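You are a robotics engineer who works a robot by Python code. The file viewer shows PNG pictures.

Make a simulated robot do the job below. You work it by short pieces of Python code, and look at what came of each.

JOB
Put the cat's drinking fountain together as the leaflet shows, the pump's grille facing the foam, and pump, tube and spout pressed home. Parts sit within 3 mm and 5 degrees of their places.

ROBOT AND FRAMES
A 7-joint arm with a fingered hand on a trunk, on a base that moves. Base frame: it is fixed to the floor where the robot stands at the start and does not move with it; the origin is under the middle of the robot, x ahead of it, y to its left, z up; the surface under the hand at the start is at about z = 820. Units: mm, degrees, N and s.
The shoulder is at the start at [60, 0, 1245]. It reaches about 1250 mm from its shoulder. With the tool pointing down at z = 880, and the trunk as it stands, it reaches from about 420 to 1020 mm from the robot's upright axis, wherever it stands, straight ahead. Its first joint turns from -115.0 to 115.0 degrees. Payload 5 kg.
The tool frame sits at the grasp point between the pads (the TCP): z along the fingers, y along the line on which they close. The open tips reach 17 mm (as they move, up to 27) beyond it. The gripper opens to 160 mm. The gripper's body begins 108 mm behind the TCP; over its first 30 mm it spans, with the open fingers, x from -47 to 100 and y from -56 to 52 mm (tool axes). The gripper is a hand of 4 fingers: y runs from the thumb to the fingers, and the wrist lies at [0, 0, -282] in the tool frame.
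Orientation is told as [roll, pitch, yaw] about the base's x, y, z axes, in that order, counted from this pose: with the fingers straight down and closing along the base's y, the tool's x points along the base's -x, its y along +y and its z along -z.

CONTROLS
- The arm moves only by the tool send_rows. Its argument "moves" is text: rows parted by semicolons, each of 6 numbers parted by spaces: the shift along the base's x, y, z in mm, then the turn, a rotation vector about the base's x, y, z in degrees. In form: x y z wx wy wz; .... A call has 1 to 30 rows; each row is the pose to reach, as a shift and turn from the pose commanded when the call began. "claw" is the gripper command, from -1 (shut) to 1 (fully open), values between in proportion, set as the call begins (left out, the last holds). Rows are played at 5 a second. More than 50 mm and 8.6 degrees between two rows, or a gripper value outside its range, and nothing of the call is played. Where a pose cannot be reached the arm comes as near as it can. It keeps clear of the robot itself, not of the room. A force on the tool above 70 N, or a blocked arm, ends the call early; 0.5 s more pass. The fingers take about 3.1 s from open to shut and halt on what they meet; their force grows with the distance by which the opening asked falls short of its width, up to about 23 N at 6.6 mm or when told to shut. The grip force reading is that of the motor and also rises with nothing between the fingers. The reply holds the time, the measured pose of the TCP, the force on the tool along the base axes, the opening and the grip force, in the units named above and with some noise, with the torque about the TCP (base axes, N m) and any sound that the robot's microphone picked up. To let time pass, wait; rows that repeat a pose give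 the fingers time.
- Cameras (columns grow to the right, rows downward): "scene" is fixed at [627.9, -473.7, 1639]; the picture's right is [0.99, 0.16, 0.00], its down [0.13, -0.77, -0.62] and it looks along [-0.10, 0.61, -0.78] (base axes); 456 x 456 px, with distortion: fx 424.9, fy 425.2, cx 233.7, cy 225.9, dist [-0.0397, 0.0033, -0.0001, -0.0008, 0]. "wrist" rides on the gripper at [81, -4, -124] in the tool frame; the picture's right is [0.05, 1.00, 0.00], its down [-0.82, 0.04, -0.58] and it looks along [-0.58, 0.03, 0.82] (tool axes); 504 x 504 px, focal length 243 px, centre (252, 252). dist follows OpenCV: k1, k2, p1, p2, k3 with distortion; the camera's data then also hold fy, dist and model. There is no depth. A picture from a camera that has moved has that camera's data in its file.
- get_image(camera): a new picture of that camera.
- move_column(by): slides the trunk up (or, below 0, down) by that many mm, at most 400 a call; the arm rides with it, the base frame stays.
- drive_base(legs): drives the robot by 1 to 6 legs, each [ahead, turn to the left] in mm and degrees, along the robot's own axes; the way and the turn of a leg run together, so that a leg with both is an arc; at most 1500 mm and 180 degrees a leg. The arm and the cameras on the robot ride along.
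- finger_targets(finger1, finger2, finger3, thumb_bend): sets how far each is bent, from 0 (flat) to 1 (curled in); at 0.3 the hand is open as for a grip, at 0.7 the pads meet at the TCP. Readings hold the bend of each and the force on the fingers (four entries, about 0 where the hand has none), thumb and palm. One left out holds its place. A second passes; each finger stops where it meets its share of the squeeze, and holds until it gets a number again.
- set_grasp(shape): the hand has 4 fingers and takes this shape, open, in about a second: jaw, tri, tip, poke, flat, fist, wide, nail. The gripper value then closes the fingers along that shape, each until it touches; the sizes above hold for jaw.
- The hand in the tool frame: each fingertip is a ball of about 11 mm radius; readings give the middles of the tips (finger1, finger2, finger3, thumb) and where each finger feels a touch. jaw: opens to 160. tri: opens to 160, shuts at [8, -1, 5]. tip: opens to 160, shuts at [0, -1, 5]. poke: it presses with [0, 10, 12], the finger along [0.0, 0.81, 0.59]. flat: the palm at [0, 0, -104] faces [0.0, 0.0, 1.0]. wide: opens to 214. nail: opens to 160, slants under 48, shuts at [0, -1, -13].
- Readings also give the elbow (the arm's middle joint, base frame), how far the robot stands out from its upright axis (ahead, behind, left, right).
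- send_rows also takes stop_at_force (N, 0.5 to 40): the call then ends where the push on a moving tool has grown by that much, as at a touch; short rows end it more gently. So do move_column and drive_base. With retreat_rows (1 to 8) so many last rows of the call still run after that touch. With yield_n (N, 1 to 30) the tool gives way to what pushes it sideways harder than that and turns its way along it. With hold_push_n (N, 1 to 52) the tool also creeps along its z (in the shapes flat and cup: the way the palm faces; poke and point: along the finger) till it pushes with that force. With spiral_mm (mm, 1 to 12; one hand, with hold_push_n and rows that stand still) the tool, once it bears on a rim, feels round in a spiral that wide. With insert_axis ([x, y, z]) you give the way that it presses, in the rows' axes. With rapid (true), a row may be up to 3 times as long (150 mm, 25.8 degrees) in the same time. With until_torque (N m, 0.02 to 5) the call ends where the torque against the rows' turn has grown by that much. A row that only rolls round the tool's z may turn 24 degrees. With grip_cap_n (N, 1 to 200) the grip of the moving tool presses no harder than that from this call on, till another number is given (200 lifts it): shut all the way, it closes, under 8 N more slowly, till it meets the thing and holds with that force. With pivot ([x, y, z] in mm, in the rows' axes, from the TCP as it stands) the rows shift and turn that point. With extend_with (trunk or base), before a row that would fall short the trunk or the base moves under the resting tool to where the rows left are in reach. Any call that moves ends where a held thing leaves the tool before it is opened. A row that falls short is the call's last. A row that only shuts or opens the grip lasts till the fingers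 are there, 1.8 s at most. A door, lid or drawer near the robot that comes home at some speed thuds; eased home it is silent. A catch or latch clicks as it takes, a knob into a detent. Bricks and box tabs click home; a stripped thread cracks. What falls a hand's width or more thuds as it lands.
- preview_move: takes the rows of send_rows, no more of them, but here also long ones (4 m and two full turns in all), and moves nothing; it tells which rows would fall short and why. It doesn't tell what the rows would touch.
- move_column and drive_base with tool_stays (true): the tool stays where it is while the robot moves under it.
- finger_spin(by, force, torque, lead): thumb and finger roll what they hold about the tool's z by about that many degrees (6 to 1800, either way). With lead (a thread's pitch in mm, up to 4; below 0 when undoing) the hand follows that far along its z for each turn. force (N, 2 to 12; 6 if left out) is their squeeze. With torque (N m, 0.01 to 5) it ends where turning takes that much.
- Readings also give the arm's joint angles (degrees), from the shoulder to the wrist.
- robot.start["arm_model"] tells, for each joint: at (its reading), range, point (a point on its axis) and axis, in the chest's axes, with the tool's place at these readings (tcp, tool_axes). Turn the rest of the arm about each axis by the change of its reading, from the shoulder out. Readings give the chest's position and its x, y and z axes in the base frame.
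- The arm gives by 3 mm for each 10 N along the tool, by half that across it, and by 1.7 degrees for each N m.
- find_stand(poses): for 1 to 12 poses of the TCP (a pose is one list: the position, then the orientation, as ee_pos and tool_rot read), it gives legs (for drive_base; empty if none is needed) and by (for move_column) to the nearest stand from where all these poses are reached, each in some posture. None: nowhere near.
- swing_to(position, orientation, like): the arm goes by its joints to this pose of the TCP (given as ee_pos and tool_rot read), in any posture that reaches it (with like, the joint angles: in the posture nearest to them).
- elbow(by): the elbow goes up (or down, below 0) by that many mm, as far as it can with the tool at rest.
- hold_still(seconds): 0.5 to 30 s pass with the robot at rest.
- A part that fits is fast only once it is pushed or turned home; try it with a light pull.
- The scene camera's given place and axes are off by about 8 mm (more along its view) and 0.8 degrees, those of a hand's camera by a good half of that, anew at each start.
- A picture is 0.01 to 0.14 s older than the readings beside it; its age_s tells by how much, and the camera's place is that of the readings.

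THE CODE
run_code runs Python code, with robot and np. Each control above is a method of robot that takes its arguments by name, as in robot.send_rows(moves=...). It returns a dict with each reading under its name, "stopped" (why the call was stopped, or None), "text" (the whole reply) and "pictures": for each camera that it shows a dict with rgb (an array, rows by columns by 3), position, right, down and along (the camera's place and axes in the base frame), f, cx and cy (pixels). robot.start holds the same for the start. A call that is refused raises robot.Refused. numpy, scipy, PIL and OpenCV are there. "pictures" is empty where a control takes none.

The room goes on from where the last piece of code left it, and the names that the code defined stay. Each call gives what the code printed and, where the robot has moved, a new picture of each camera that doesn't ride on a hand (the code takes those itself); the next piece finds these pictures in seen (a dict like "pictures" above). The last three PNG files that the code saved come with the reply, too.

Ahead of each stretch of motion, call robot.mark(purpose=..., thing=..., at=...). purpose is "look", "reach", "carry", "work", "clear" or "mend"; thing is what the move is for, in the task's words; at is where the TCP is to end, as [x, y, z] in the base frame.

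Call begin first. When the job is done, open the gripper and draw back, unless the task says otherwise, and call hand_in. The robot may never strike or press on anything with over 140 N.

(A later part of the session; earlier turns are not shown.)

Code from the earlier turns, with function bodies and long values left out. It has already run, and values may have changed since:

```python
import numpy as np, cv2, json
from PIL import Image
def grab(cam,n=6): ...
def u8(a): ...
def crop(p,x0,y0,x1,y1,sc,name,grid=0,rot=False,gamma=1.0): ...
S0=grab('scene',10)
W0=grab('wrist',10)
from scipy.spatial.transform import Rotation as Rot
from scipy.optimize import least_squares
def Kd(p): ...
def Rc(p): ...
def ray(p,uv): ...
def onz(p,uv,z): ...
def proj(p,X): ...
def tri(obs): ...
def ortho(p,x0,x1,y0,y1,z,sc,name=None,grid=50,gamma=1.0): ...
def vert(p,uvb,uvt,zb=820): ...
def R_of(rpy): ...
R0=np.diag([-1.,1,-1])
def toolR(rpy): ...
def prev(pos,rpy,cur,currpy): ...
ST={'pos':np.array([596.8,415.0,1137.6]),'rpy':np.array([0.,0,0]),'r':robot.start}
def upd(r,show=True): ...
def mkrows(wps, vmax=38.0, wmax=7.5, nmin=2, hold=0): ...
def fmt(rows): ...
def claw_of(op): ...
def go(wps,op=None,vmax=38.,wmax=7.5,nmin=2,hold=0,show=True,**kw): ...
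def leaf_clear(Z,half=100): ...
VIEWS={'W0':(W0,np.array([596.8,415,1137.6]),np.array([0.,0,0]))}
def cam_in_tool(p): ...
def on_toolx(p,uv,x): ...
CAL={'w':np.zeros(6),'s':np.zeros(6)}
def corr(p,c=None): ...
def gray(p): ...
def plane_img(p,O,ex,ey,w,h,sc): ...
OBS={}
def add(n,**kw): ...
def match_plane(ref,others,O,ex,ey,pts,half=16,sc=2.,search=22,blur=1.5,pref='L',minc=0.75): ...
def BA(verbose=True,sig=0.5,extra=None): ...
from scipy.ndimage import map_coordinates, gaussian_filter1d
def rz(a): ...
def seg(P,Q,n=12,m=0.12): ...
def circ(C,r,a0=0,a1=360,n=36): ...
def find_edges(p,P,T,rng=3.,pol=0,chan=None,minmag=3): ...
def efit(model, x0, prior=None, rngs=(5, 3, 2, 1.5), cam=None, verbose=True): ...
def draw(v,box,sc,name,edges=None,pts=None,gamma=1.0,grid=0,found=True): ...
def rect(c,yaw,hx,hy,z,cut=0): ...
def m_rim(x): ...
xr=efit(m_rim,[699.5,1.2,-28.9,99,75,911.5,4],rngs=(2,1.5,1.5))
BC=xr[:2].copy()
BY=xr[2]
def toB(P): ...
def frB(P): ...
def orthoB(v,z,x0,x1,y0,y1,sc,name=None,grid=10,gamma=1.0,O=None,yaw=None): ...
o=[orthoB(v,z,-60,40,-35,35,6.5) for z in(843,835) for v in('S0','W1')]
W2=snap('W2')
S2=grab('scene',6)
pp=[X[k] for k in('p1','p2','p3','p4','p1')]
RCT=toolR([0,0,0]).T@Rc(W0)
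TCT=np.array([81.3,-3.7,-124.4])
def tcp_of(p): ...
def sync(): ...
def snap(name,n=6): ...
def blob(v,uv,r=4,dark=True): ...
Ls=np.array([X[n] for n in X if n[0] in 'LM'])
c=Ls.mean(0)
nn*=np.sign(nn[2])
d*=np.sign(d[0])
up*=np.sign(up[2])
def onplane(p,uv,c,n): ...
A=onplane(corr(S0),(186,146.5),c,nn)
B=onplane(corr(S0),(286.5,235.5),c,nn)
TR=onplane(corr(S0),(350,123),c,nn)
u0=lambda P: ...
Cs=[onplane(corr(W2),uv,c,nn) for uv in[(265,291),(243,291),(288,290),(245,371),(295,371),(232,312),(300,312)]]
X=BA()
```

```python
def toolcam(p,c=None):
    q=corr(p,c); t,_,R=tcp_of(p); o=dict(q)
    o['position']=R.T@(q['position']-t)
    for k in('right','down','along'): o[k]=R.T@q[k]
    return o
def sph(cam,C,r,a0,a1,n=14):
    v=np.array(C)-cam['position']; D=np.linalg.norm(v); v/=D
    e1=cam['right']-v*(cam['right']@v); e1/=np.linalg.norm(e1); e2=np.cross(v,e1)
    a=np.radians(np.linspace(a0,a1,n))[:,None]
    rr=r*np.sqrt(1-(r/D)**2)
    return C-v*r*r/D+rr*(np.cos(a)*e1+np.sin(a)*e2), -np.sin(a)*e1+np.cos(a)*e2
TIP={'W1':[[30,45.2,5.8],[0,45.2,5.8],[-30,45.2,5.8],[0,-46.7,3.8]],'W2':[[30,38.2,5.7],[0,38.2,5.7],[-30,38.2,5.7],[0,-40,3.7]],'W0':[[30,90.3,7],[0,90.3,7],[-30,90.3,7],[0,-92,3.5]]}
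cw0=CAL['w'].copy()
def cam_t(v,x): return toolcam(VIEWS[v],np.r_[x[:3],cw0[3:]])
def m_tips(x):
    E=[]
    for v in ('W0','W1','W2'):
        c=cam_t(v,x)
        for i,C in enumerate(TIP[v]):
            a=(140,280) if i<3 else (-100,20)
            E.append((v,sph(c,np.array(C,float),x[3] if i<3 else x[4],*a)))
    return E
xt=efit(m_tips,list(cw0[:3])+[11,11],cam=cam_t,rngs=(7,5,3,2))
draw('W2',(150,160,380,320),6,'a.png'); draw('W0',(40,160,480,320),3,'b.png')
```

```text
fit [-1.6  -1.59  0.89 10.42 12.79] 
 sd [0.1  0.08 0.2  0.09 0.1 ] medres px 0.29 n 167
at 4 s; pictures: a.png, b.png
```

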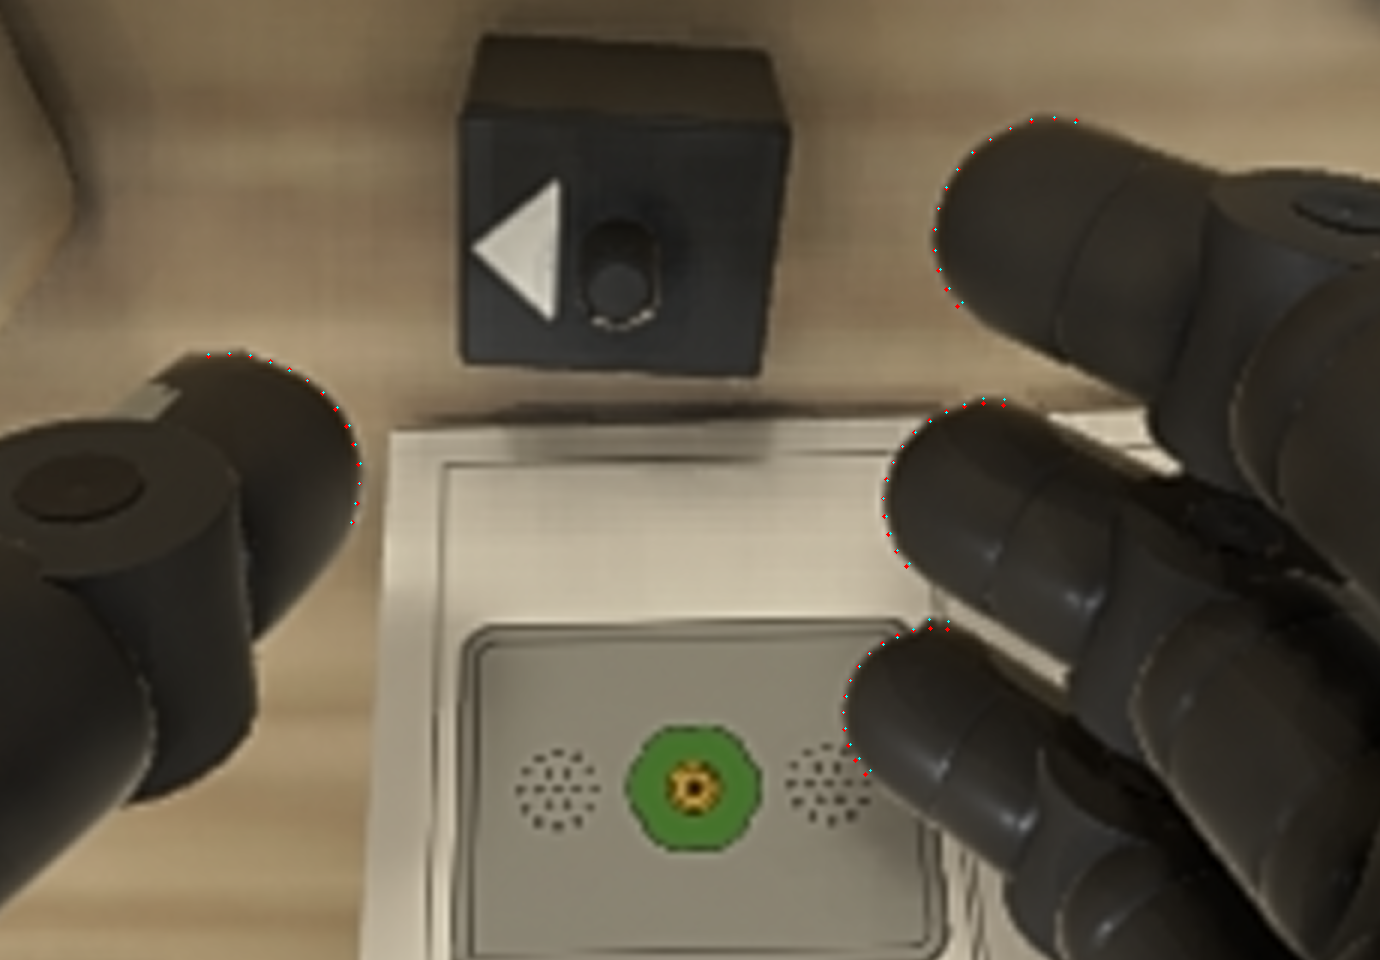

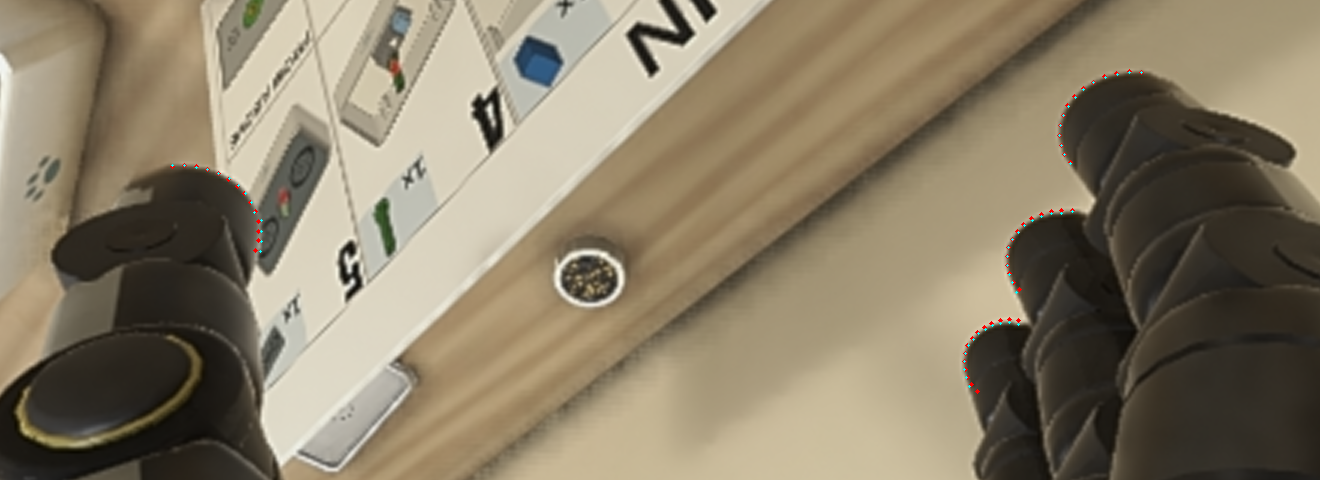

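```python
TIPOBS=[(v,np.array(TIP[v],float),proj(cam_t(v,xt),np.array(TIP[v],float))) for v in('W0','W2')]
def BA(verbose=True,sig=0.5,pv=(.5,.1),only=None):
    names=[n for n in OBS if len(OBS[n])>=2]
    X0=np.array([tri([(corr(VIEWS[v]),uv) for v,uv in OBS[n].items()])[0] for n in names])
    vs=sorted({v for n in names for v in OBS[n]}); wv=[v for v in vs if v[0]=='W']
    idx={v:[i for i,n in enumerate(names) if v in OBS[n]] for v in vs}
    uvs={v:np.array([OBS[names[i]][v] for i in idx[v]]) for v in vs}
    nv=len(wv)
    def f(x):
        cw,cs=x[:6],x[6:12]; dv=x[12:12+6*nv].reshape(-1,6); X=x[12+6*nv:].reshape(-1,3); r=[]
        for v in vs:
            c=cs if v[0]=='S' else cw+dv[wv.index(v)]
            r.append(((proj(corr(VIEWS[v],c),X[idx[v]])-uvs[v])/sig).ravel())
        r.append(cw/np.array([3,3,4,.3,.3,.3])); r.append(cs/np.array([5,5,9,.5,.5,.5]))
        r.append((dv/np.array([pv[0]]*3+[pv[1]]*3)).ravel())
        for v,P,uv in TIPOBS: r.append(((proj(toolcam(VIEWS[v],cw),P)-uv)/1.2).ravel())
        return np.concatenate(r)
    s=least_squares(f,np.r_[CAL['w'],CAL['s'],np.zeros(6*nv),X0.ravel()],loss='soft_l1',f_scale=2)
    CAL['w'],CAL['s']=s.x[:6],s.x[6:12]
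    C=np.linalg.inv(s.jac.T@s.jac); sd=np.sqrt(np.diag(C))
    print('w',CAL['w'],sd[:6]); print('s',CAL['s'],sd[6:12]); print('rms',np.sqrt(np.mean(s.fun**2)))
    BA.dv=dict(zip(wv,s.x[12:12+6*nv].reshape(-1,6)))
    X=dict(zip(names,s.x[12+6*nv:].reshape(-1,3)))
    if verbose:
        for v in wv: print(v,BA.dv[v])
        for n in names:
            if n[0] not in 'LMN' and (only is None or n.startswith(only)): print(n,X[n],' '.join('%s(%.1f,%.1f)'%(v,*(proj(corr(VIEWS[v],CAL['s'] if v[0]=='S' else CAL['w']+BA.dv[v]),X[n])-uv)) for v,uv in OBS[n].items()))
    return X
X=BA()
def m_pump(x,views=('W2',)):
    c,yaw,z=x[:2],x[2],x[3]; hx,hy,h=x[4:7]
    t=rect(c,yaw,hx,hy,z); b=rect(c,yaw,hx,hy,z-h); E=[]
    for v in views:
        for k in range(4): E.append((v,seg(*t[k],10)))
        E.append((v,seg(*b[3],10)))
    return E
xp=efit(m_pump,[582,160,-46.6,856,21,18,33],prior=[50,50,10,50,0.02,0.02,3],rngs=(3,2,1.5))
xp2=efit(lambda x:m_pump(x,('W1',)),[582,160,-46.6,856,21,18,33],prior=[50,50,10,50,0.02,0.02,3],rngs=(3,2,1.5))
```

```text
w [-1.7  -1.68  0.83 -0.06  0.19 -0.02] [0.63 0.58 0.6  0.19 0.17 0.14]
s [-2.07 -4.89 11.39  0.39 -0.28 -0.26] [3.69 4.61 3.68 0.26 0.21 0.14]
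rms 0.35236636232240615
W0 [ 0.16  0.17 -0.07 -0.05  0.02 -0.03]
W1 [ 0.16 -0.65  0.47  0.05  0.01  0.08]
W2 [-0.28  0.3  -0.45 -0.01  0.01 -0.05]
p1 [555.99 162.63 855.76] S0(-0.3,-0.3) W0(0.2,-0.3) W1(-0.3,-0.5) W2(-0.1,0.4)
p2 [585.21 131.76 855.73] S0(-0.2,-0.4) W0(0.2,0.4) W1(-0.0,-0.5) W2(-0.0,0.1)
p3 [611.64 157.03 855.93] S0(0.2,-0.6) W0(0.0,0.2) W1(-0.2,-0.1) W2(0.1,-0.2)
p4 [582.27 187.72 855.97] S0(0.2,-0.2) W0(0.0,-0.1) W1(0.2,-0.1) W2(-0.2,-0.0)
b1 [556.06 162.71 821.75] S0(-0.1,-0.0) W0(0.0,-0.3) W1(-0.2,0.2) W2(-0.1,0.0)
b2 [584.87 131.46 824.17] S0(-0.5,0.2) W1(0.2,0.1) W2(-0.2,0.1)
tc [592.07 150.69 857.28] S0(-0.3,0.1) W0(0.0,0.1) W1(-0.0,0.1) W2(-0.0,0.0)
trayhole [418.32 190.82 823.48] S0(0.1,0.5) W1(-0.2,0.2) W2(0.2,-0.1)
traycol [378.07 231.28 845.  ] S0(0.1,0.1) W1(0.0,0.0)
fr_pp [733.77   7.39 838.87] S0(0.1,0.4) W0(-0.7,0.5) W1(0.5,0.0)
fr_pm [712.63 -30.9  839.17] S0(0.4,-0.3) W0(0.2,-0.1) W1(-0.1,-0.2)
filtA [815.38 393.66 838.85] S0(0.1,-0.0) W0(-0.0,-0.1)
filtB [832.05 244.28 841.3 ] S0(-0.0,0.0) W1(0.0,0.0)
th1 [405.75 180.2  821.28] W1(0.0,0.1) W2(-0.0,-0.0)
th2 [428.47 180.17 820.8 ] W1(0.0,0.1) W2(-0.0,-0.1)
th3 [428.92 202.92 821.42] W1(0.0,0.1) W2(-0.0,-0.1)
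th4 [406.01 203.12 821.4 ] W1(0.0,0.1) W2(-0.0,-0.1)
fit [581.63 157.76 -46.71 861.46  21.    18.    30.81] 
 sd [0.21 0.22 0.37 0.65 0.02 0.02 0.68] medres px 0.12 n 57
fit [583.98 159.54 -46.55 860.53  21.01  17.99  37.74] 
 sd [0.3  0.41 0.55 1.47 0.02 0.02 1.24] medres px 0.18 n 55
at 4 s; pictures: none, as the robot has not moved
```

```python
sync()
go([([583.4,159.8,851],43.4)],vmax=12,stop_at_force=6)
W3=snap('W3')
xp=efit(lambda x:m_pump(x,('W3',))[:4:]+m_pump(x,('W3',))[4:],[583.7,159.7,-46.6,856,21.3,18.3,33],prior=[50,50,10,1,1,1,3],rngs=(4,2,1.5))
draw('W3',(150,150,380,320),6,'a.png',gamma=0.6)
crop(W3,0,0,504,504,2,'b.png')
```

```text
stopped: None
time_s: 7.5
ee_pos: [582.3, 159.6, 848.6]
tool_rot: [0.1, -0.2, 43.7]
wrist_force: [-0.1, -0.5, 0.1]
ft_torque: [0.02, -0.02, -0.03]
opening: 54.8
gripper_force: 0.1
bend: [0.56, 0.56, 0.56, 0.56]
finger forces: [0.0, 0.0, 0.0, 0.0, 0.1, 0.0]
fingertips: [[30.0, 38.2, 5.1], [0.2, 38.2, 6.0], [-30.0, 38.0, 5.9], [0.5, -40.1, 3.7]]
joint angles: [-1.5, 47.0, 18.2, 119.9, -43.1, 19.3, -78.1]
elbow: [451.5, 24.7, 1556.2]
joints allow a turn about the tool's z of: [350.0, -120.0]
chest position: [0.1, -0.7, 1245.0]
W3 tcp [581.45 159.11 850.83] [ 0.08 -0.16 43.61]
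fit [583.08 160.07 -46.29 856.08  21.59  17.84  37.36] 
 sd [0.5  0.53 0.36 0.98 0.19 0.22 0.73] medres px 0.14 n 49
at 8 s; pictures: scene, a.png, b.png
```

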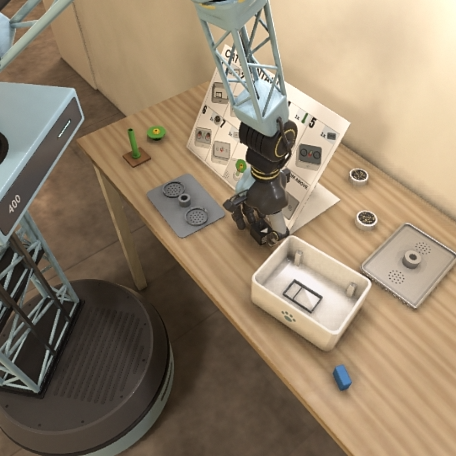

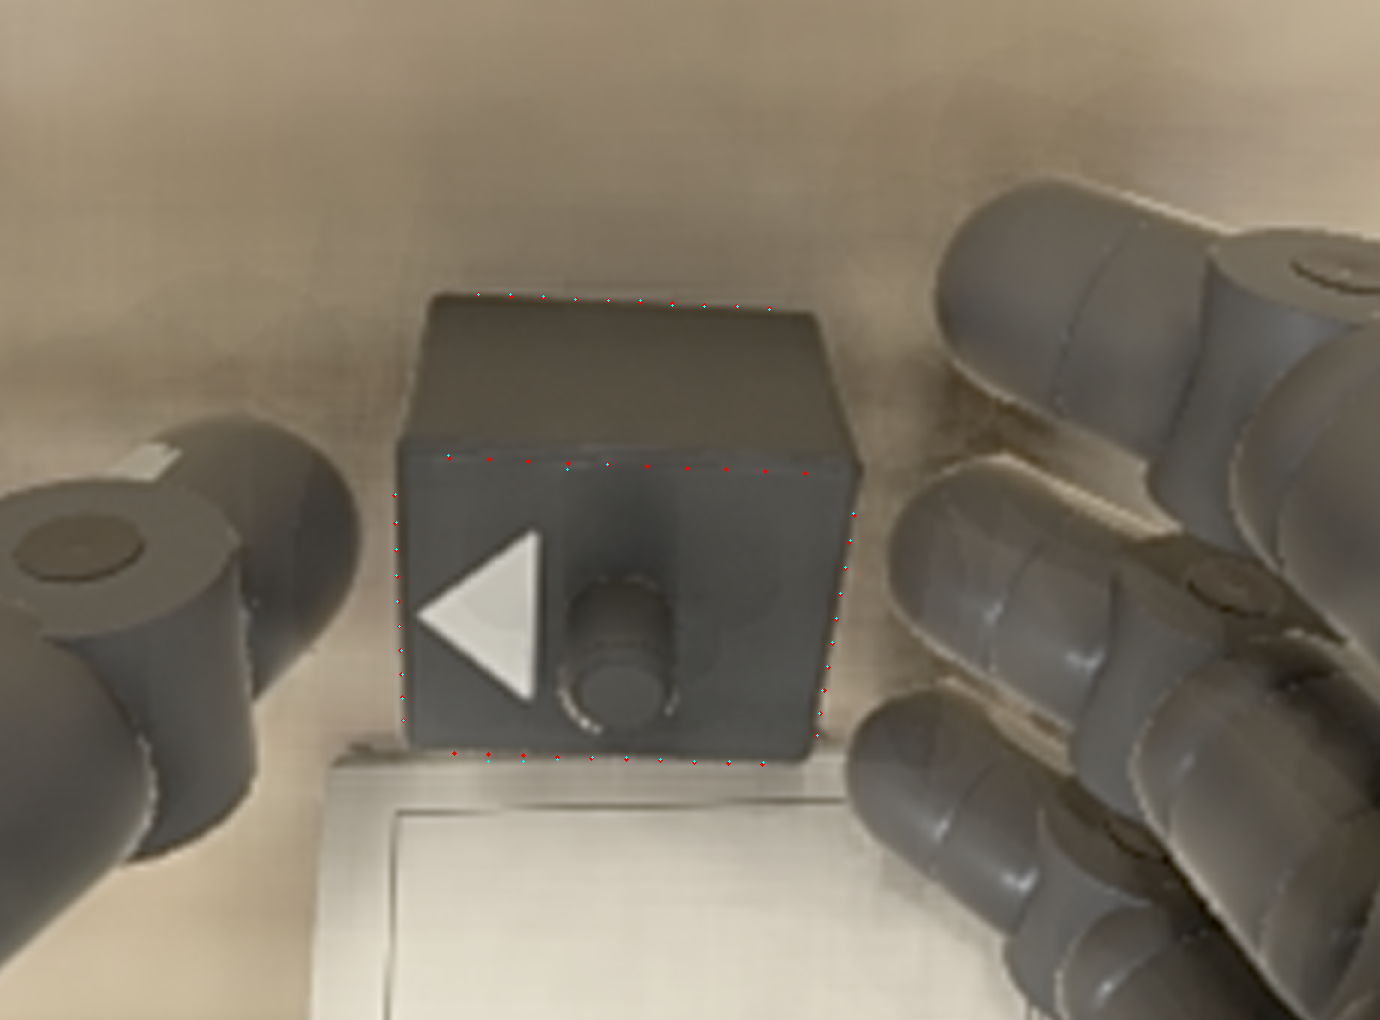

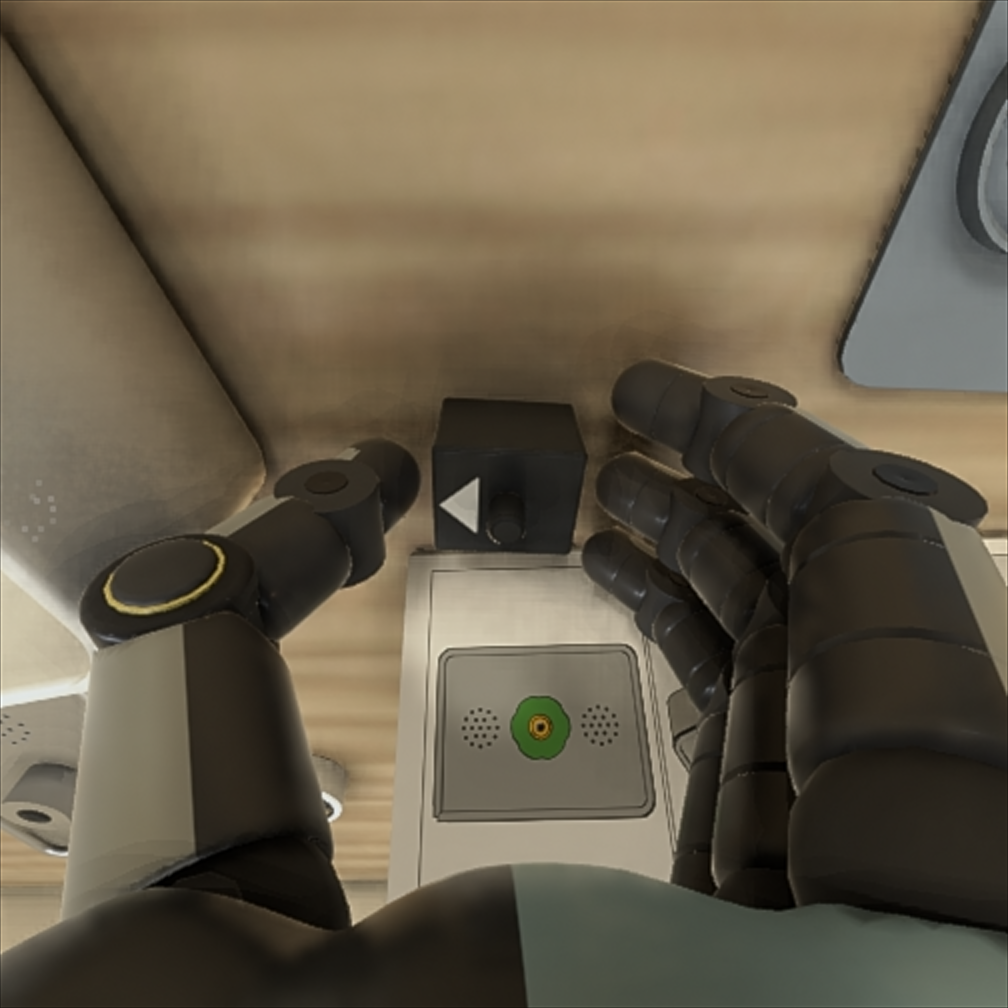

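```python
r=robot.send_rows(moves='0.8 0.8 0 0 0 0; 0.8 0.8 0 0 0 0; 0.8 0.8 0 0 0 0; 0.8 0.8 0 0 0 0',claw=claw_of(34)); upd(r)
W4=snap('W4')
crop(W4,150,150,380,320,6,'a.png',gamma=0.6,grid=10)
```

```text
stopped: None
time_s: 8.8
ee_pos: [581.8, 160.0, 850.3]
tool_rot: [0.1, -0.2, 43.6]
wrist_force: [0.6, 1.0, 0.4]
mean force: [0.31, -0.2, 0.12]
ft_torque: [0.03, 0.0, 0.02]
opening: 36.9
gripper_force: 15.6
bend: [0.66, 0.58, 0.66, 0.61]
finger forces: [0.0, 11.0, 0.0, 0.0, 11.2, 0.0]
fingertips: [[30.0, 20.5, 3.5], [0.0, 34.6, 7.7], [-29.3, 20.3, 3.1], [-0.1, -27.2, 2.2]]
touch: [-, [0.1, 26.7, 5.8], -, [-0.7, -16.7, 2.9]]
joint angles: [-1.5, 47.1, 18.2, 119.8, -43.0, 19.4, -78.2]
elbow: [451.5, 24.7, 1556.2]
joints allow a turn about the tool's z of: [350.0, -120.0]
chest position: [-0.1, -0.8, 1245.0]
W4 tcp [582.9  160.39 850.33] [ 0.05 -0.3  43.61]
at 9 s; pictures: scene, a.png
```

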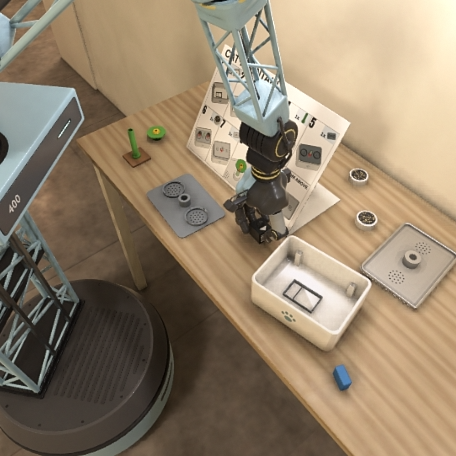

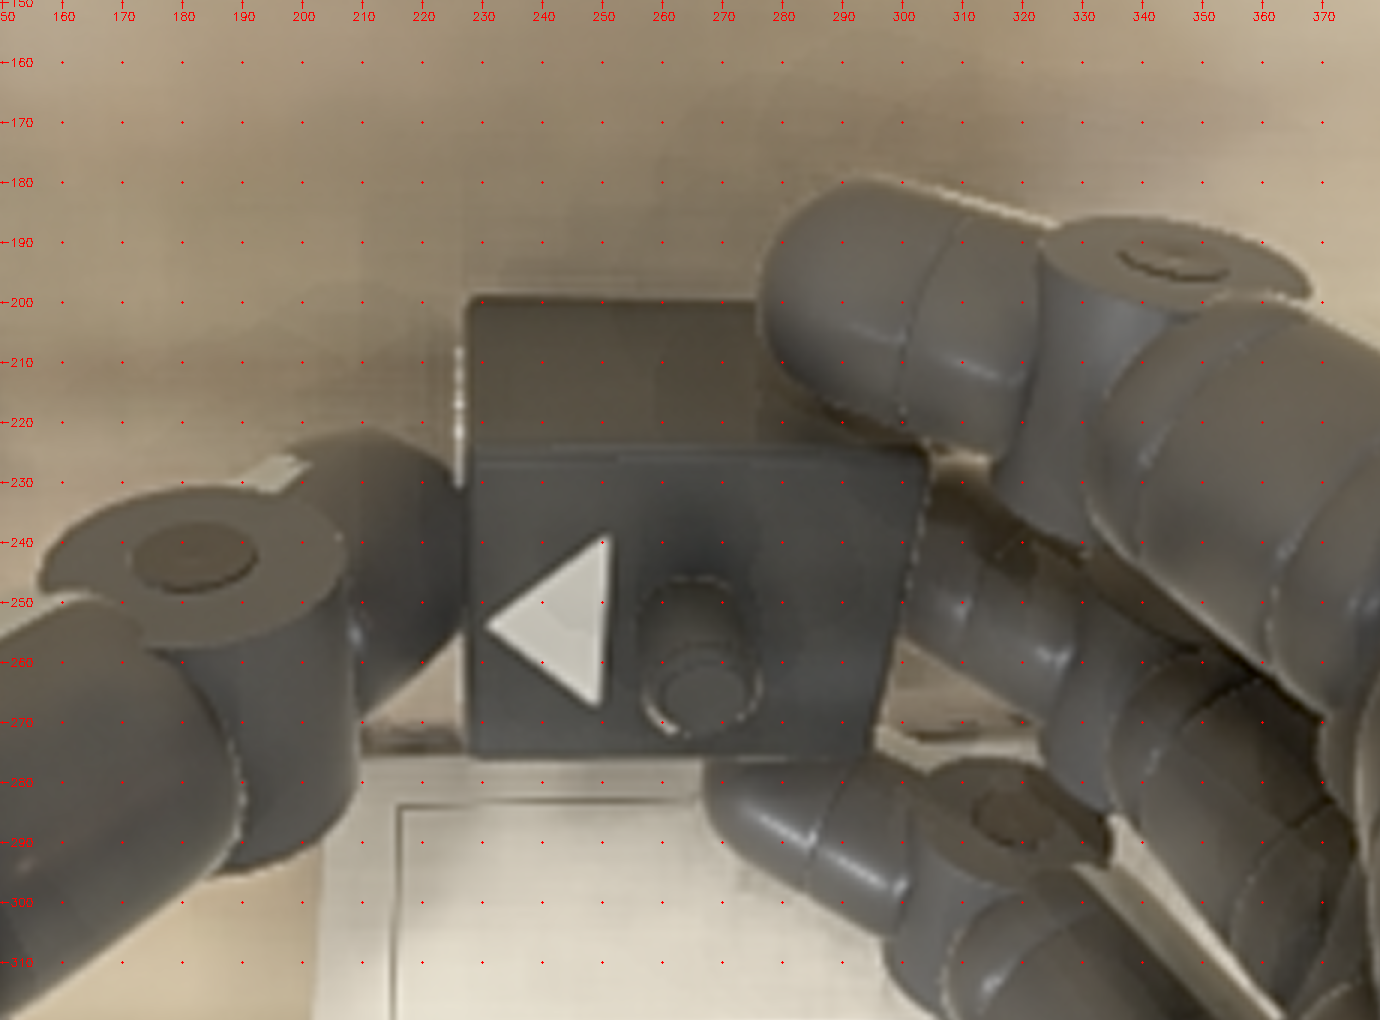

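```python
xr=efit(m_rim,[700.3,0.5,-28.9,99.5,74.5,908,4.5],rngs=(2,1.5,1.5))
BC=xr[:2].copy(); BY=xr[2]
Ls=np.array([X[n] for n in X if n[0] in 'LMN']); c=Ls.mean(0); nn=np.linalg.svd(Ls-c)[2][2]; nn*=np.sign(nn[2])
d=np.cross([0,0,1],nn); d/=np.linalg.norm(d); d*=np.sign(d[0]); nL=np.array([-d[1],d[0],0])
A=onplane(corr(S0),(186,146.5),c,nn); print(A,d)
yawP=BY-90+1.3
tgt=frB([0.5,0.5,0])-toolR([0,0,yawP])@np.array([0,5,0]); print(tgt)
p0=ST['pos'].copy()
wps=[([p0[0],p0[1],905],43.6),([p0[0]+8,p0[1]-10,958],30),([650,70,972],-50),([tgt[0],tgt[1],960],yawP)]
rows,Z=mkrows(wps,vmax=32,wmax=8); print(Z); print(leaf_clear(Z,75))
print(robot.preview_move(moves=fmt(rows))['text'])
```

```text
fit [700.63   0.42 -28.81  99.62  74.48 908.96   4.78] 
 sd [0.09 0.08 0.07 0.11 0.09 0.14 0.1 ] medres px 0.18 n 246
[330.74 442.46 826.15] [ 0.75 -0.66  0.  ]
[696.87   2.93   0.  ]
[[ 582.9   160.39  861.06    0.04   -0.21   43.61]
 [ 582.9   160.39  884.07    0.01   -0.06   43.61]
 [ 583.27  159.93  914.72    0.      0.     42.94]
 [ 586.91  155.42  944.08    0.      0.     36.62]
 [ 591.57  149.52  958.44    0.      0.     28.95]
 [ 596.66  142.91  961.42    0.      0.     21.28]
 [ 602.02  135.83  963.95    0.      0.     13.61]
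 [ 607.6   128.37  966.07    0.      0.      5.94]
 [ 613.35  120.61  967.8     0.      0.     -1.72]
 [ 619.21  112.63  969.18    0.      0.     -9.39]
 [ 625.13  104.51  970.24    0.      0.    -17.06]
 [ 631.06   96.34  971.02    0.      0.    -24.73]
 [ 636.94   88.19  971.56    0.      0.    -32.4 ]
 [ 642.73   80.14  971.87    0.      0.    -40.06]
 [ 648.37   72.28  971.99    0.      0.    -47.73]
 [ 653.85   64.61  971.92    0.      0.    -55.4 ]
 [ 659.29   56.96  971.52    0.      0.    -63.07]
 [ 664.7    49.32  970.8     0.      0.    -70.74]
 [ 670.06   41.69  969.76    0.      0.    -78.41]
 [ 675.39   34.07  968.43    0.      0.    -86.07]
 [ 680.69   26.46  966.8     0.      0.    -93.74]
 [ 685.94   18.86  964.89    0.      0.   -101.41]
 [ 691.17   11.27  962.71    0.      0.   -109.08]
 [ 695.06    5.58  960.89    0.      0.   -114.83]
 [ 696.87    2.93  960.      0.      0.   -117.51]]
[  0.67  12.15  26.84  35.92  37.29  34.23  32.24  31.39  31.76  36.51  51.29  53.63  58.02  54.79  58.57  69.28  84.57 102.48 112.33 122.3  134.31 134.79
 129.58 127.   126.27]
every row is in reach
fingertips at the last pose, as now bent (base frame): [[728.0, 20.0, 956.0], [728.0, -14.0, 953.0], [700.0, -33.0, 955.0], [673.0, 15.0, 958.0]]
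at 9 s; pictures: scene
```

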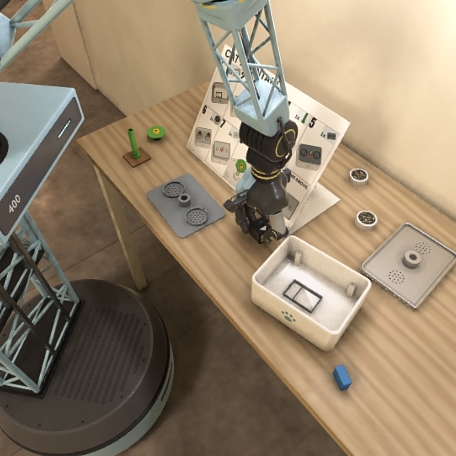

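```python
robot.mark(purpose='carry',thing='pump',at=[float(tgt[0]),float(tgt[1]),860])
go(wps,vmax=32,wmax=8,hold=1)
W5=snap('W5'); S5=grab('scene',6); VIEWS['S5']=S5
crop(W5,0,0,504,504,2,'a.png')
crop(W5,190,120,350,300,7,'b.png',gamma=0.7,grid=10)
crop(S5,230,150,390,340,6,'c.png')
```

```text
stopped: None
time_s: 14.5
ee_pos: [696.0, 4.4, 959.6]
tool_rot: [0.0, 0.3, -117.6]
wrist_force: [0.8, 0.7, -1.5]
ft_torque: [-0.01, -0.01, 0.01]
opening: 34.9
gripper_force: 4.5
bend: [0.64, 0.6, 0.64, 0.61]
finger forces: [0.0, 5.3, 0.0, 0.0, 5.2, 0.0]
fingertips: [[30.1, 24.1, 5.5], [0.2, 30.5, 6.7], [-29.7, 23.7, 4.9], [-0.1, -31.8, 3.9]]
touch: [-, [0.1, 22.9, 7.0], -, [-0.1, -21.5, 5.1]]
joint angles: [-6.9, 39.5, -8.6, 108.0, 10.5, 33.0, 19.0]
elbow: [409.6, 35.1, 1601.6]
joints allow a turn about the tool's z of: [190.0, -250.0]
chest position: [0.1, -0.9, 1245.0]
W5 tcp [696.6    4.4  959.07] [   0.09    0.31 -117.53]
at 14 s; pictures: scene, a.png, b.png, c.png
```

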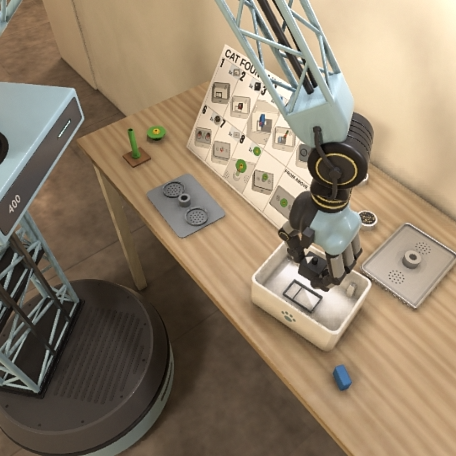

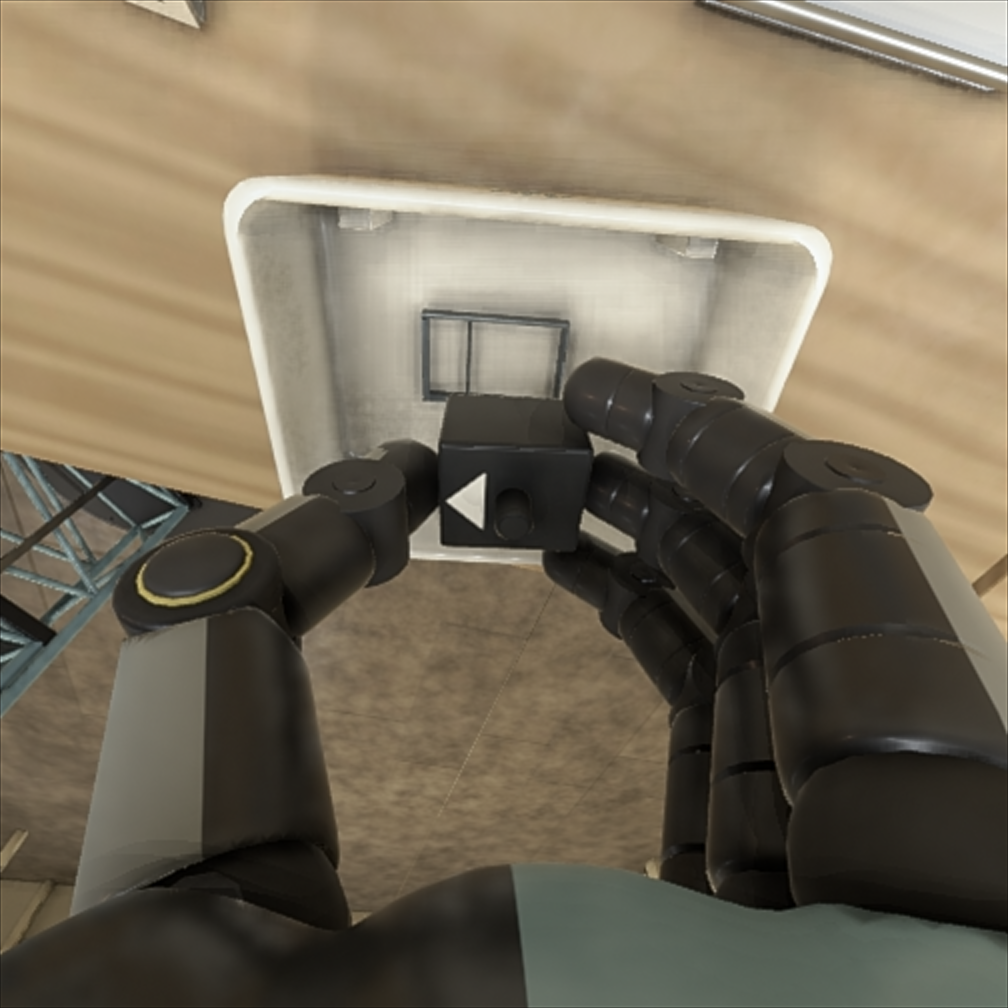

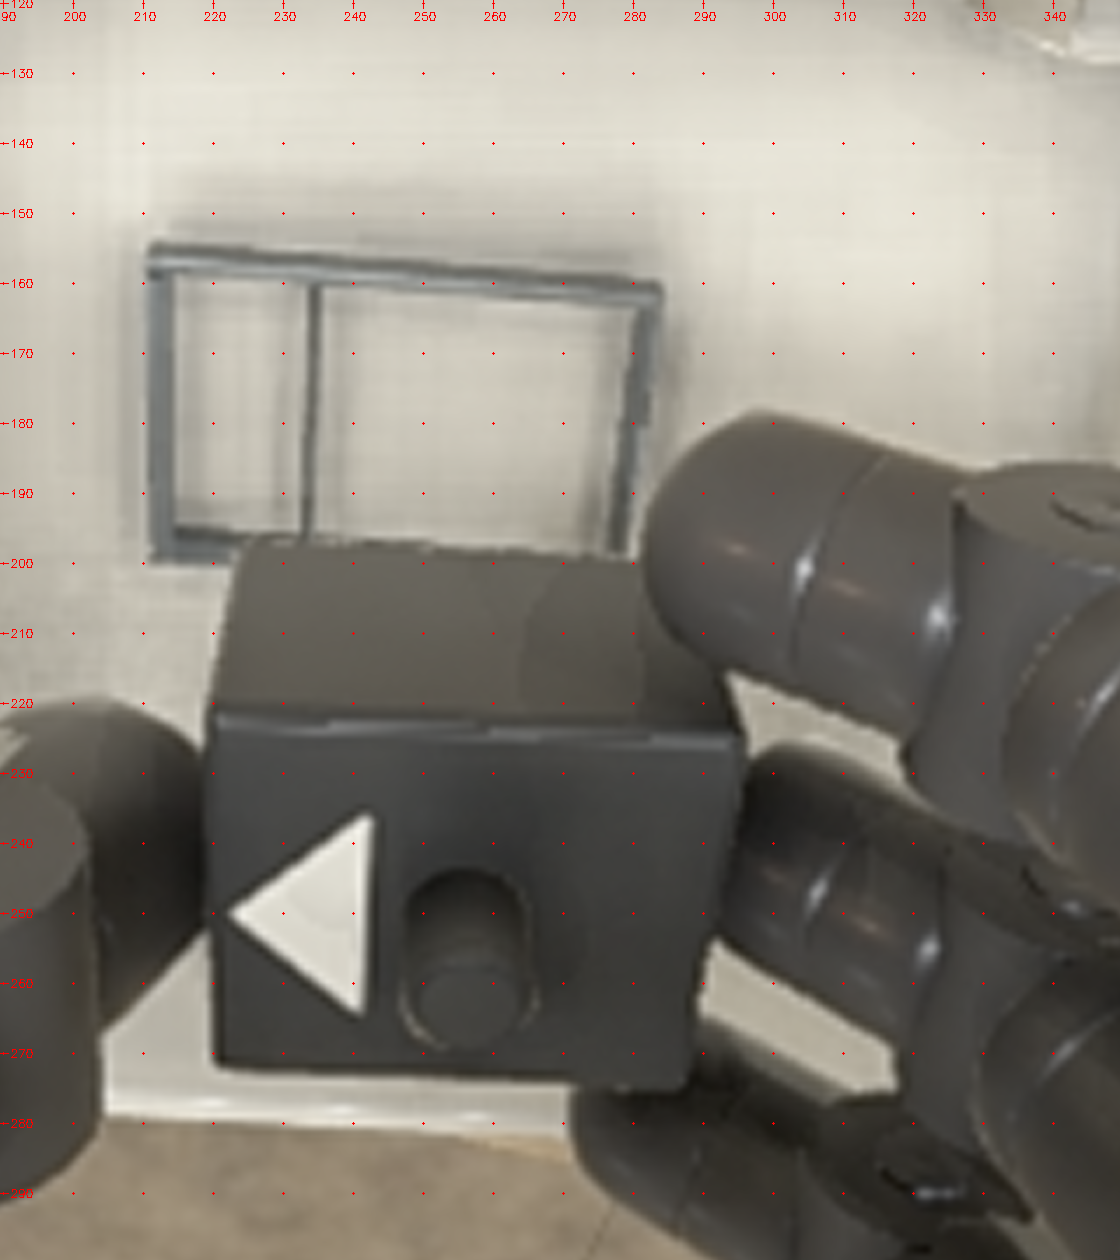

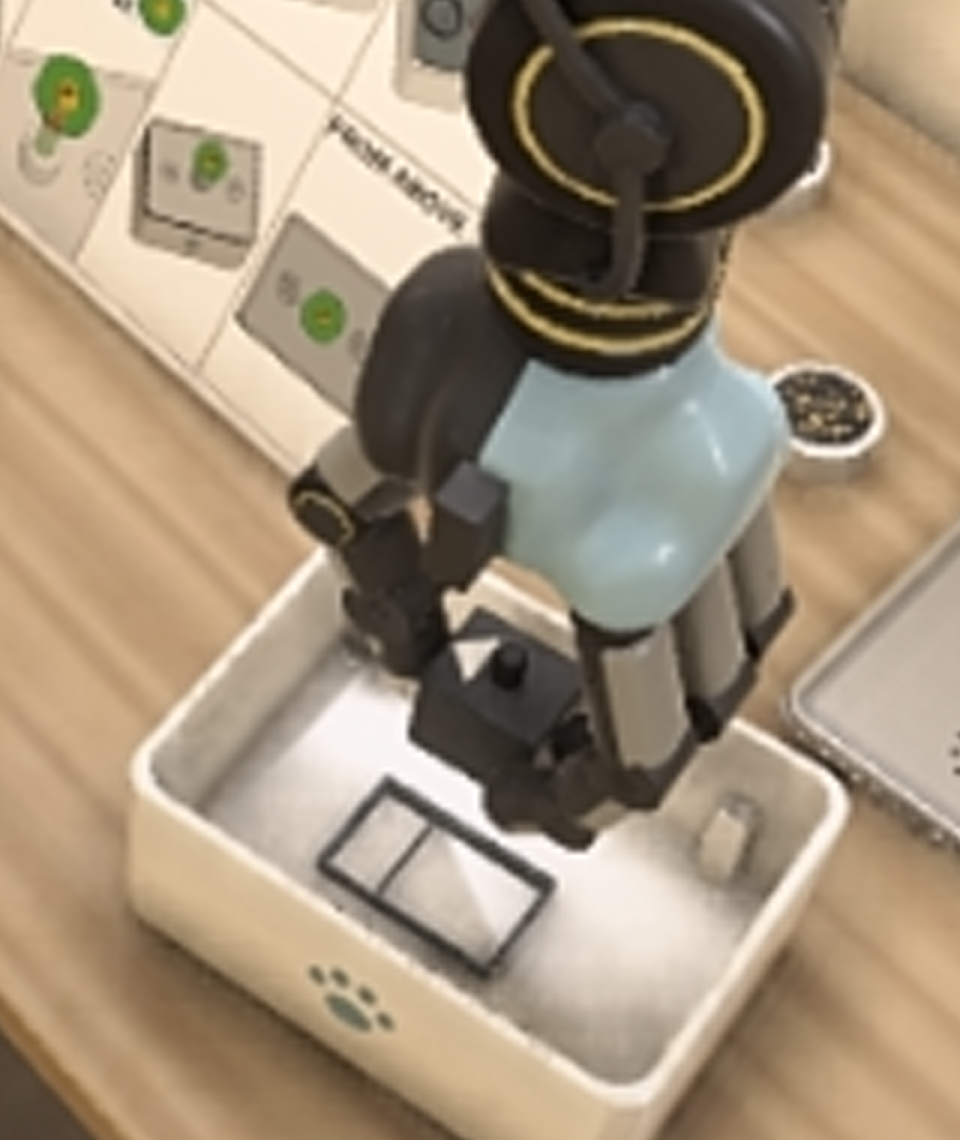

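```python
r=robot.finger_targets(finger1=0.58,finger2=0.72,finger3=0.58,thumb_bend=0.72); upd(r)
W6=snap('W6')
crop(W6,190,120,350,300,7,'a.png',gamma=0.7,grid=10)
```

```text
stopped: None
time_s: 15.4
ee_pos: [697.4, 3.5, 959.4]
tool_rot: [0.0, 0.3, -117.6]
wrist_force: [-0.3, 1.0, -0.6]
mean force: [-0.09, -0.18, -0.7]
ft_torque: [0.01, 0.0, 0.0]
opening: 56.2
gripper_force: 6.9
bend: [0.57, 0.58, 0.57, 0.65]
finger forces: [0.0, 7.0, 0.1, 0.1, 6.9, 0.0]
fingertips: [[29.2, 35.9, 5.8], [-0.1, 34.0, 9.3], [-30.2, 35.9, 6.6], [0.6, -28.3, 6.9]]
touch: [-, [-0.5, 26.2, 8.8], -, [0.1, -17.6, 7.6]]
joint angles: [-6.9, 39.5, -8.6, 108.0, 10.5, 33.0, 19.0]
elbow: [409.6, 35.1, 1601.6]
chest position: [-0.0, -0.8, 1245.0]
W6 tcp [695.79   4.88 959.47] [   0.12    0.24 -117.44]
at 15 s; pictures: scene, a.png
```

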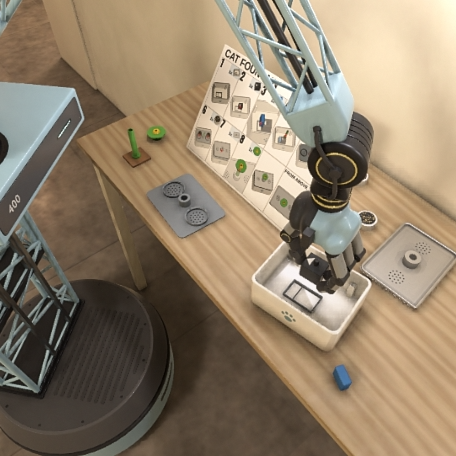

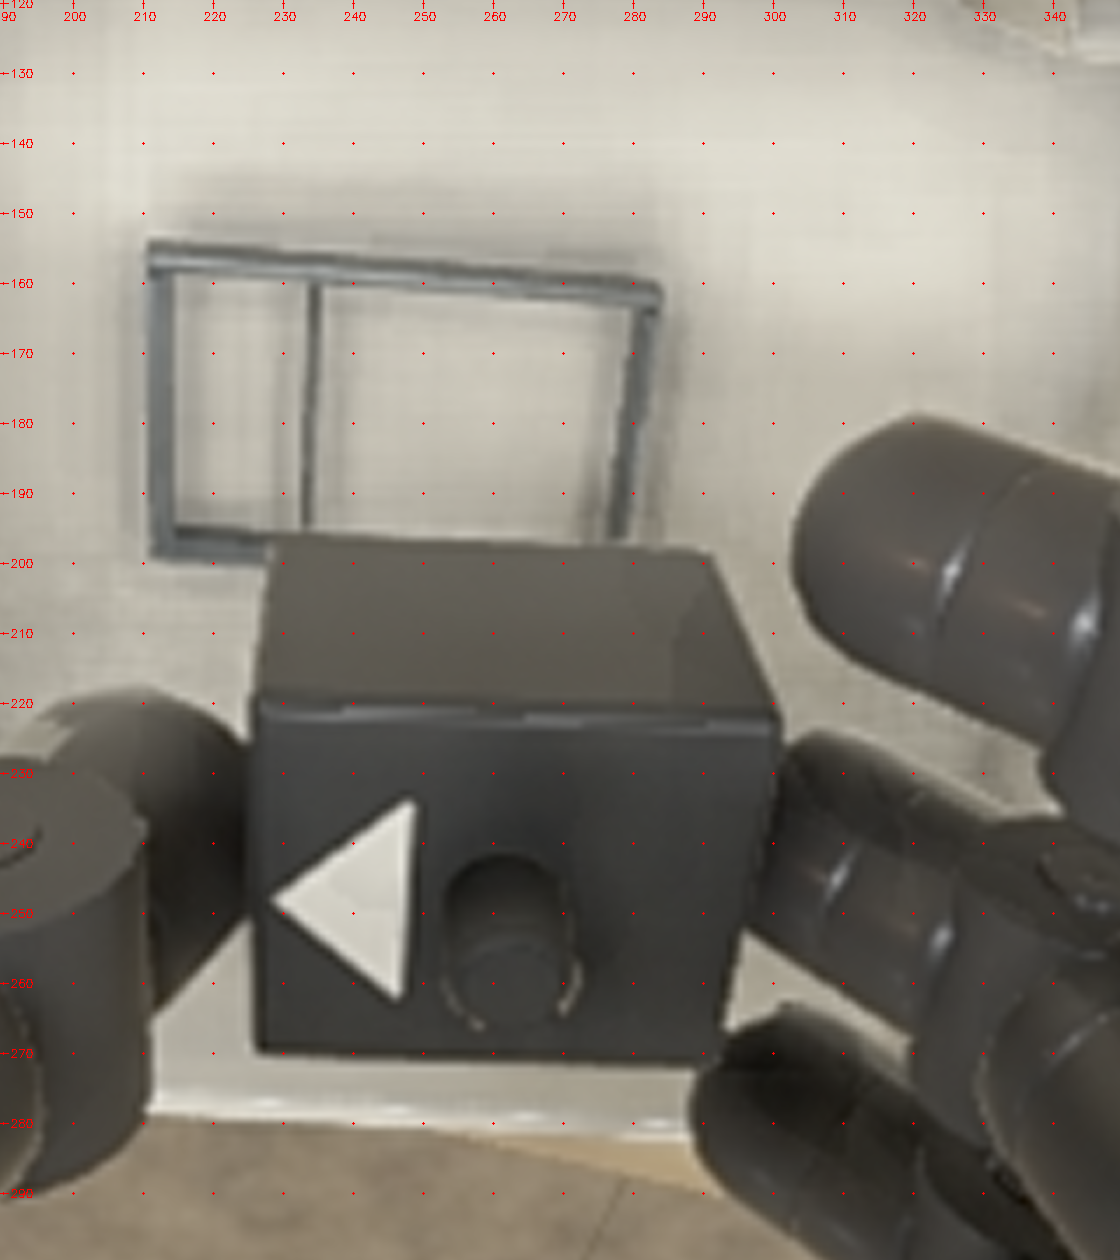

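```python
import time
def wall(v,cam,c,yaw,axis,pos,sgn,lo,hi,zt,zb,n=8,top=None):
    # face of a wall at local coordinate axis=pos with outward normal sgn; silhouette edge of the dark wall
    R=rz(yaw); O=np.r_[c[0],c[1],0]; lc=R.T@(cam-O)
    z=zb if ((lc[axis]-pos)*sgn>0 and not top) else zt
    P=np.zeros(3);Q=np.zeros(3); P[axis]=Q[axis]=pos; P[1-axis]=lo; Q[1-axis]=hi; P[2]=Q[2]=z
    S,T=seg(O+R@P,O+R@Q,n,0.05)
    return (v,(S,T))
def m_frame(x,views):
    c,yaw=x[:2],x[2]; xa,xb,hy,t,zt,zb,xd,td,zd=x[3:12]; bias=0
    E=[]
    for v,sel in views.items():
        cam=VIEWS[v]['position']
        L={'+x':[(0,xb,-1,-12,12,zt),(0,xb+t,1,-12,12,zt)],'-x':[(0,xa,1,-12,12,zt),(0,xa-t,-1,-12,12,zt)],
           '+y':[(1,hy,-1,-14,14,zt),(1,hy+t,1,-36,18,zt)],'-y':[(1,-hy,1,-14,14,zt),(1,-hy-t,-1,-36,18,zt)],
           '-yf':[(1,-hy,1,-39,-33,zt),(1,-hy-t,-1,-42,-33,zt)],
           'd':[(0,xd,1,-12,12,zd),(0,xd-td,-1,-12,12,zd)]}
        for s in sel:
            for ax,pos,sg,lo,hi,z in L[s]: E.append(wall(v,cam,c,yaw,ax,pos,sg,lo,hi,z,zb))
    return E
FV={'W1':['+x','-x','+y','-y','d'],'W5':['+x','-x','+y','-yf','d'],'W6':['+x','-x','+y','-yf','d'],'W0':['+x','-y','d'],'S0':['+x','-x','+y','-y']}
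def m_basin(x):
    E=m_frame(x[:12],FV)
    c,yaw=x[:2],x[2]; hx,hy,z,t=x[12:16]
    o=rect(c,yaw,hx,hy,z,16); i=rect(c,yaw,hx-t,hy-t,z,14)
    for v,oo,ii in [('S0',[0,1,2],[0,1,2,3]),('W1',[1,3],[1,2,3]),('W0',[0],[1,2])]:
        for k in oo: E.append((v,seg(*o[k],10,0.03)))
        for k in ii: E.append((v,seg(*i[k],10,0.03)))
    for v in('W5','W6'):
        for k,(a,b) in[(0,(0.6,1)),(2,(0,0.6))]:
            for rr in(o,i):
                P,Q=rr[k]; E.append((v,seg(P+(Q-P)*a,P+(Q-P)*b,8,0.03)))
        E.append((v,seg(*i[1],10,0.03)))
        P,Q=o[3]; E.append((v,seg(P+(Q-P)*0.25,P+(Q-P)*0.5,5,0.03)))
    return E
def JOINT(model,m0,mprior,rngs=(3,2,1.5),sig=0.5,pv=(.5,.08),esig=0.7):
    names=[n for n in OBS if len(OBS[n])>=2]
    X0=np.array([tri([(corr(VIEWS[v]),uv) for v,uv in OBS[n].items()])[0] for n in names])
    vs=sorted({v for n in names for v in OBS[n]}|{e[0] for e in model(np.array(m0))}); wv=[v for v in vs if v[0]=='W']
    idx={v:[i for i,n in enumerate(names) if v in OBS[n]] for v in vs}
    uvs={v:np.array([OBS[names[i]][v] for i in idx[v]]) for v in vs}
    nv=len(wv); nm=len(m0); o1=12+6*nv; o2=o1+nm
    def cam(v,x): return corr(VIEWS[v],x[6:12] if v[0]=='S' else x[:6]+x[12+6*wv.index(v):18+6*wv.index(v)])
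    x=np.r_[CAL['w'],CAL['s'],np.zeros(6*nv),m0,X0.ravel()]
    for rg in rngs:
        M=model(x[o1:o2]); E=[find_edges(cam(e[0],x),*e[1],rng=rg,**(e[2] if len(e)>2 else {})) for e in M]
        grp={v:[i for i,e in enumerate(M) if e[0]==v] for v in vs}
        Qs={v:[np.concatenate([E[i][k] for i in g]) for k in range(3)] for v,g in grp.items() if g}
        cache={}
        def f(y):
            key=y[o1:o2].tobytes()
            if key not in cache:
                if len(cache)>200: cache.clear()
                M=model(y[o1:o2]); cache[key]={v:np.concatenate([M[i][1][0] for i in g]) for v,g in grp.items() if g}
            PP=cache[key]; X=y[o2:].reshape(-1,3); r=[]
            for v in vs:
                c=cam(v,y)
                if idx[v]: r.append(((proj(c,X[idx[v]])-uvs[v])/sig).ravel())
                if v in PP:
                    q,n,ok=Qs[v]; r.append(((proj(c,PP[v])-q)*n).sum(1)[ok]/esig)
            r.append(y[:6]/np.array([3,3,4,.3,.3,.3])); r.append(y[6:12]/np.array([5,5,9,.5,.5,.5]))
            r.append((y[12:o1].reshape(-1,6)/np.array([pv[0]]*3+[pv[1]]*3)).ravel())
            r.append((y[o1:o2]-m0)/mprior)
            for v,P,uv in TIPOBS: r.append(((proj(toolcam(VIEWS[v],y[:6]),P)-uv)/1.2).ravel())
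            return np.concatenate(r)
        s=least_squares(f,x,loss='soft_l1',f_scale=1.5,max_nfev=8); x=s.x
    sd=np.sqrt(np.diag(np.linalg.inv(s.jac.T@s.jac)))
    CAL['w'],CAL['s']=x[:6].copy(),x[6:12].copy()
    print('w',x[:6],sd[:6]); print('s',x[6:12],sd[6:12]); print('rms',np.sqrt(np.mean(s.fun**2)))
    JOINT.dv=dict(zip(wv,x[12:o1].reshape(-1,6)))
    for v in wv: print(v,JOINT.dv[v])
    print('model',x[o1:o2],'\nsd',sd[o1:o2])
    efit.last=(model(x[o1:o2]),E,cam,x)
    return x[o1:o2],dict(zip(names,x[o2:].reshape(-1,3)))
OBS.pop('fr_pp',None); OBS.pop('fr_pm',None)
t0=time.time()
xb,X=JOINT(m_basin,np.array([700.6,0.4,-28.8,-42,23,19.5,3,839.5,831,-22,1.5,835,99.5,74.4,909,4.5]),np.array([9,9,3,3,3,3,1,5,5,3,1,5,3,3,5,1.]))
print(time.time()-t0)
for k in('p1','p2','p3','p4','b1','b2','trayhole'): print(k,X[k])
draw('W6',(100,70,430,300),4,'a.png'); draw('W1',(35,90,145,180),9,'b.png')
```

```text
w [-2.74 -1.75  0.65 -0.05  0.46  0.17] [0.47 0.39 0.49 0.1  0.12 0.11]
s [ 5.88  1.76  9.34  0.73 -0.75 -0.25] [3.24 3.32 2.72 0.2  0.19 0.12]
rms 0.6020709750508076
W0 [-0.08  0.59 -0.37 -0.04 -0.06  0.01]
W1 [-0.05 -0.83  0.85  0.08  0.04  0.06]
W2 [ 0.02  0.02 -0.23  0.01  0.02 -0.04]
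W5 [-0.5  -0.16 -0.05 -0.03 -0.02 -0.02]
W6 [ 0.23  0.04 -0.13 -0.01  0.03  0.02]
model [701.71  -0.14 -28.84 -46.37  20.46  19.73   2.5  838.51 830.87 -26.85  -0.35 838.43 100.9   73.94 906.71   4.78] 
sd [0.43 0.5  0.15 0.23 0.19 0.13 0.16 1.1  1.11 0.23 0.25 1.16 0.35 0.25 0.82 0.14]
4.875393629074097
p1 [555.59 162.96 854.55]
p2 [584.96 131.94 854.31]
p3 [611.41 157.28 854.73]
p4 [581.95 188.1  854.94]
b1 [555.53 163.18 820.34]
b2 [584.51 131.8  822.42]
trayhole [417.28 191.16 823.37]
at 15 s; pictures: a.png, b.png
```

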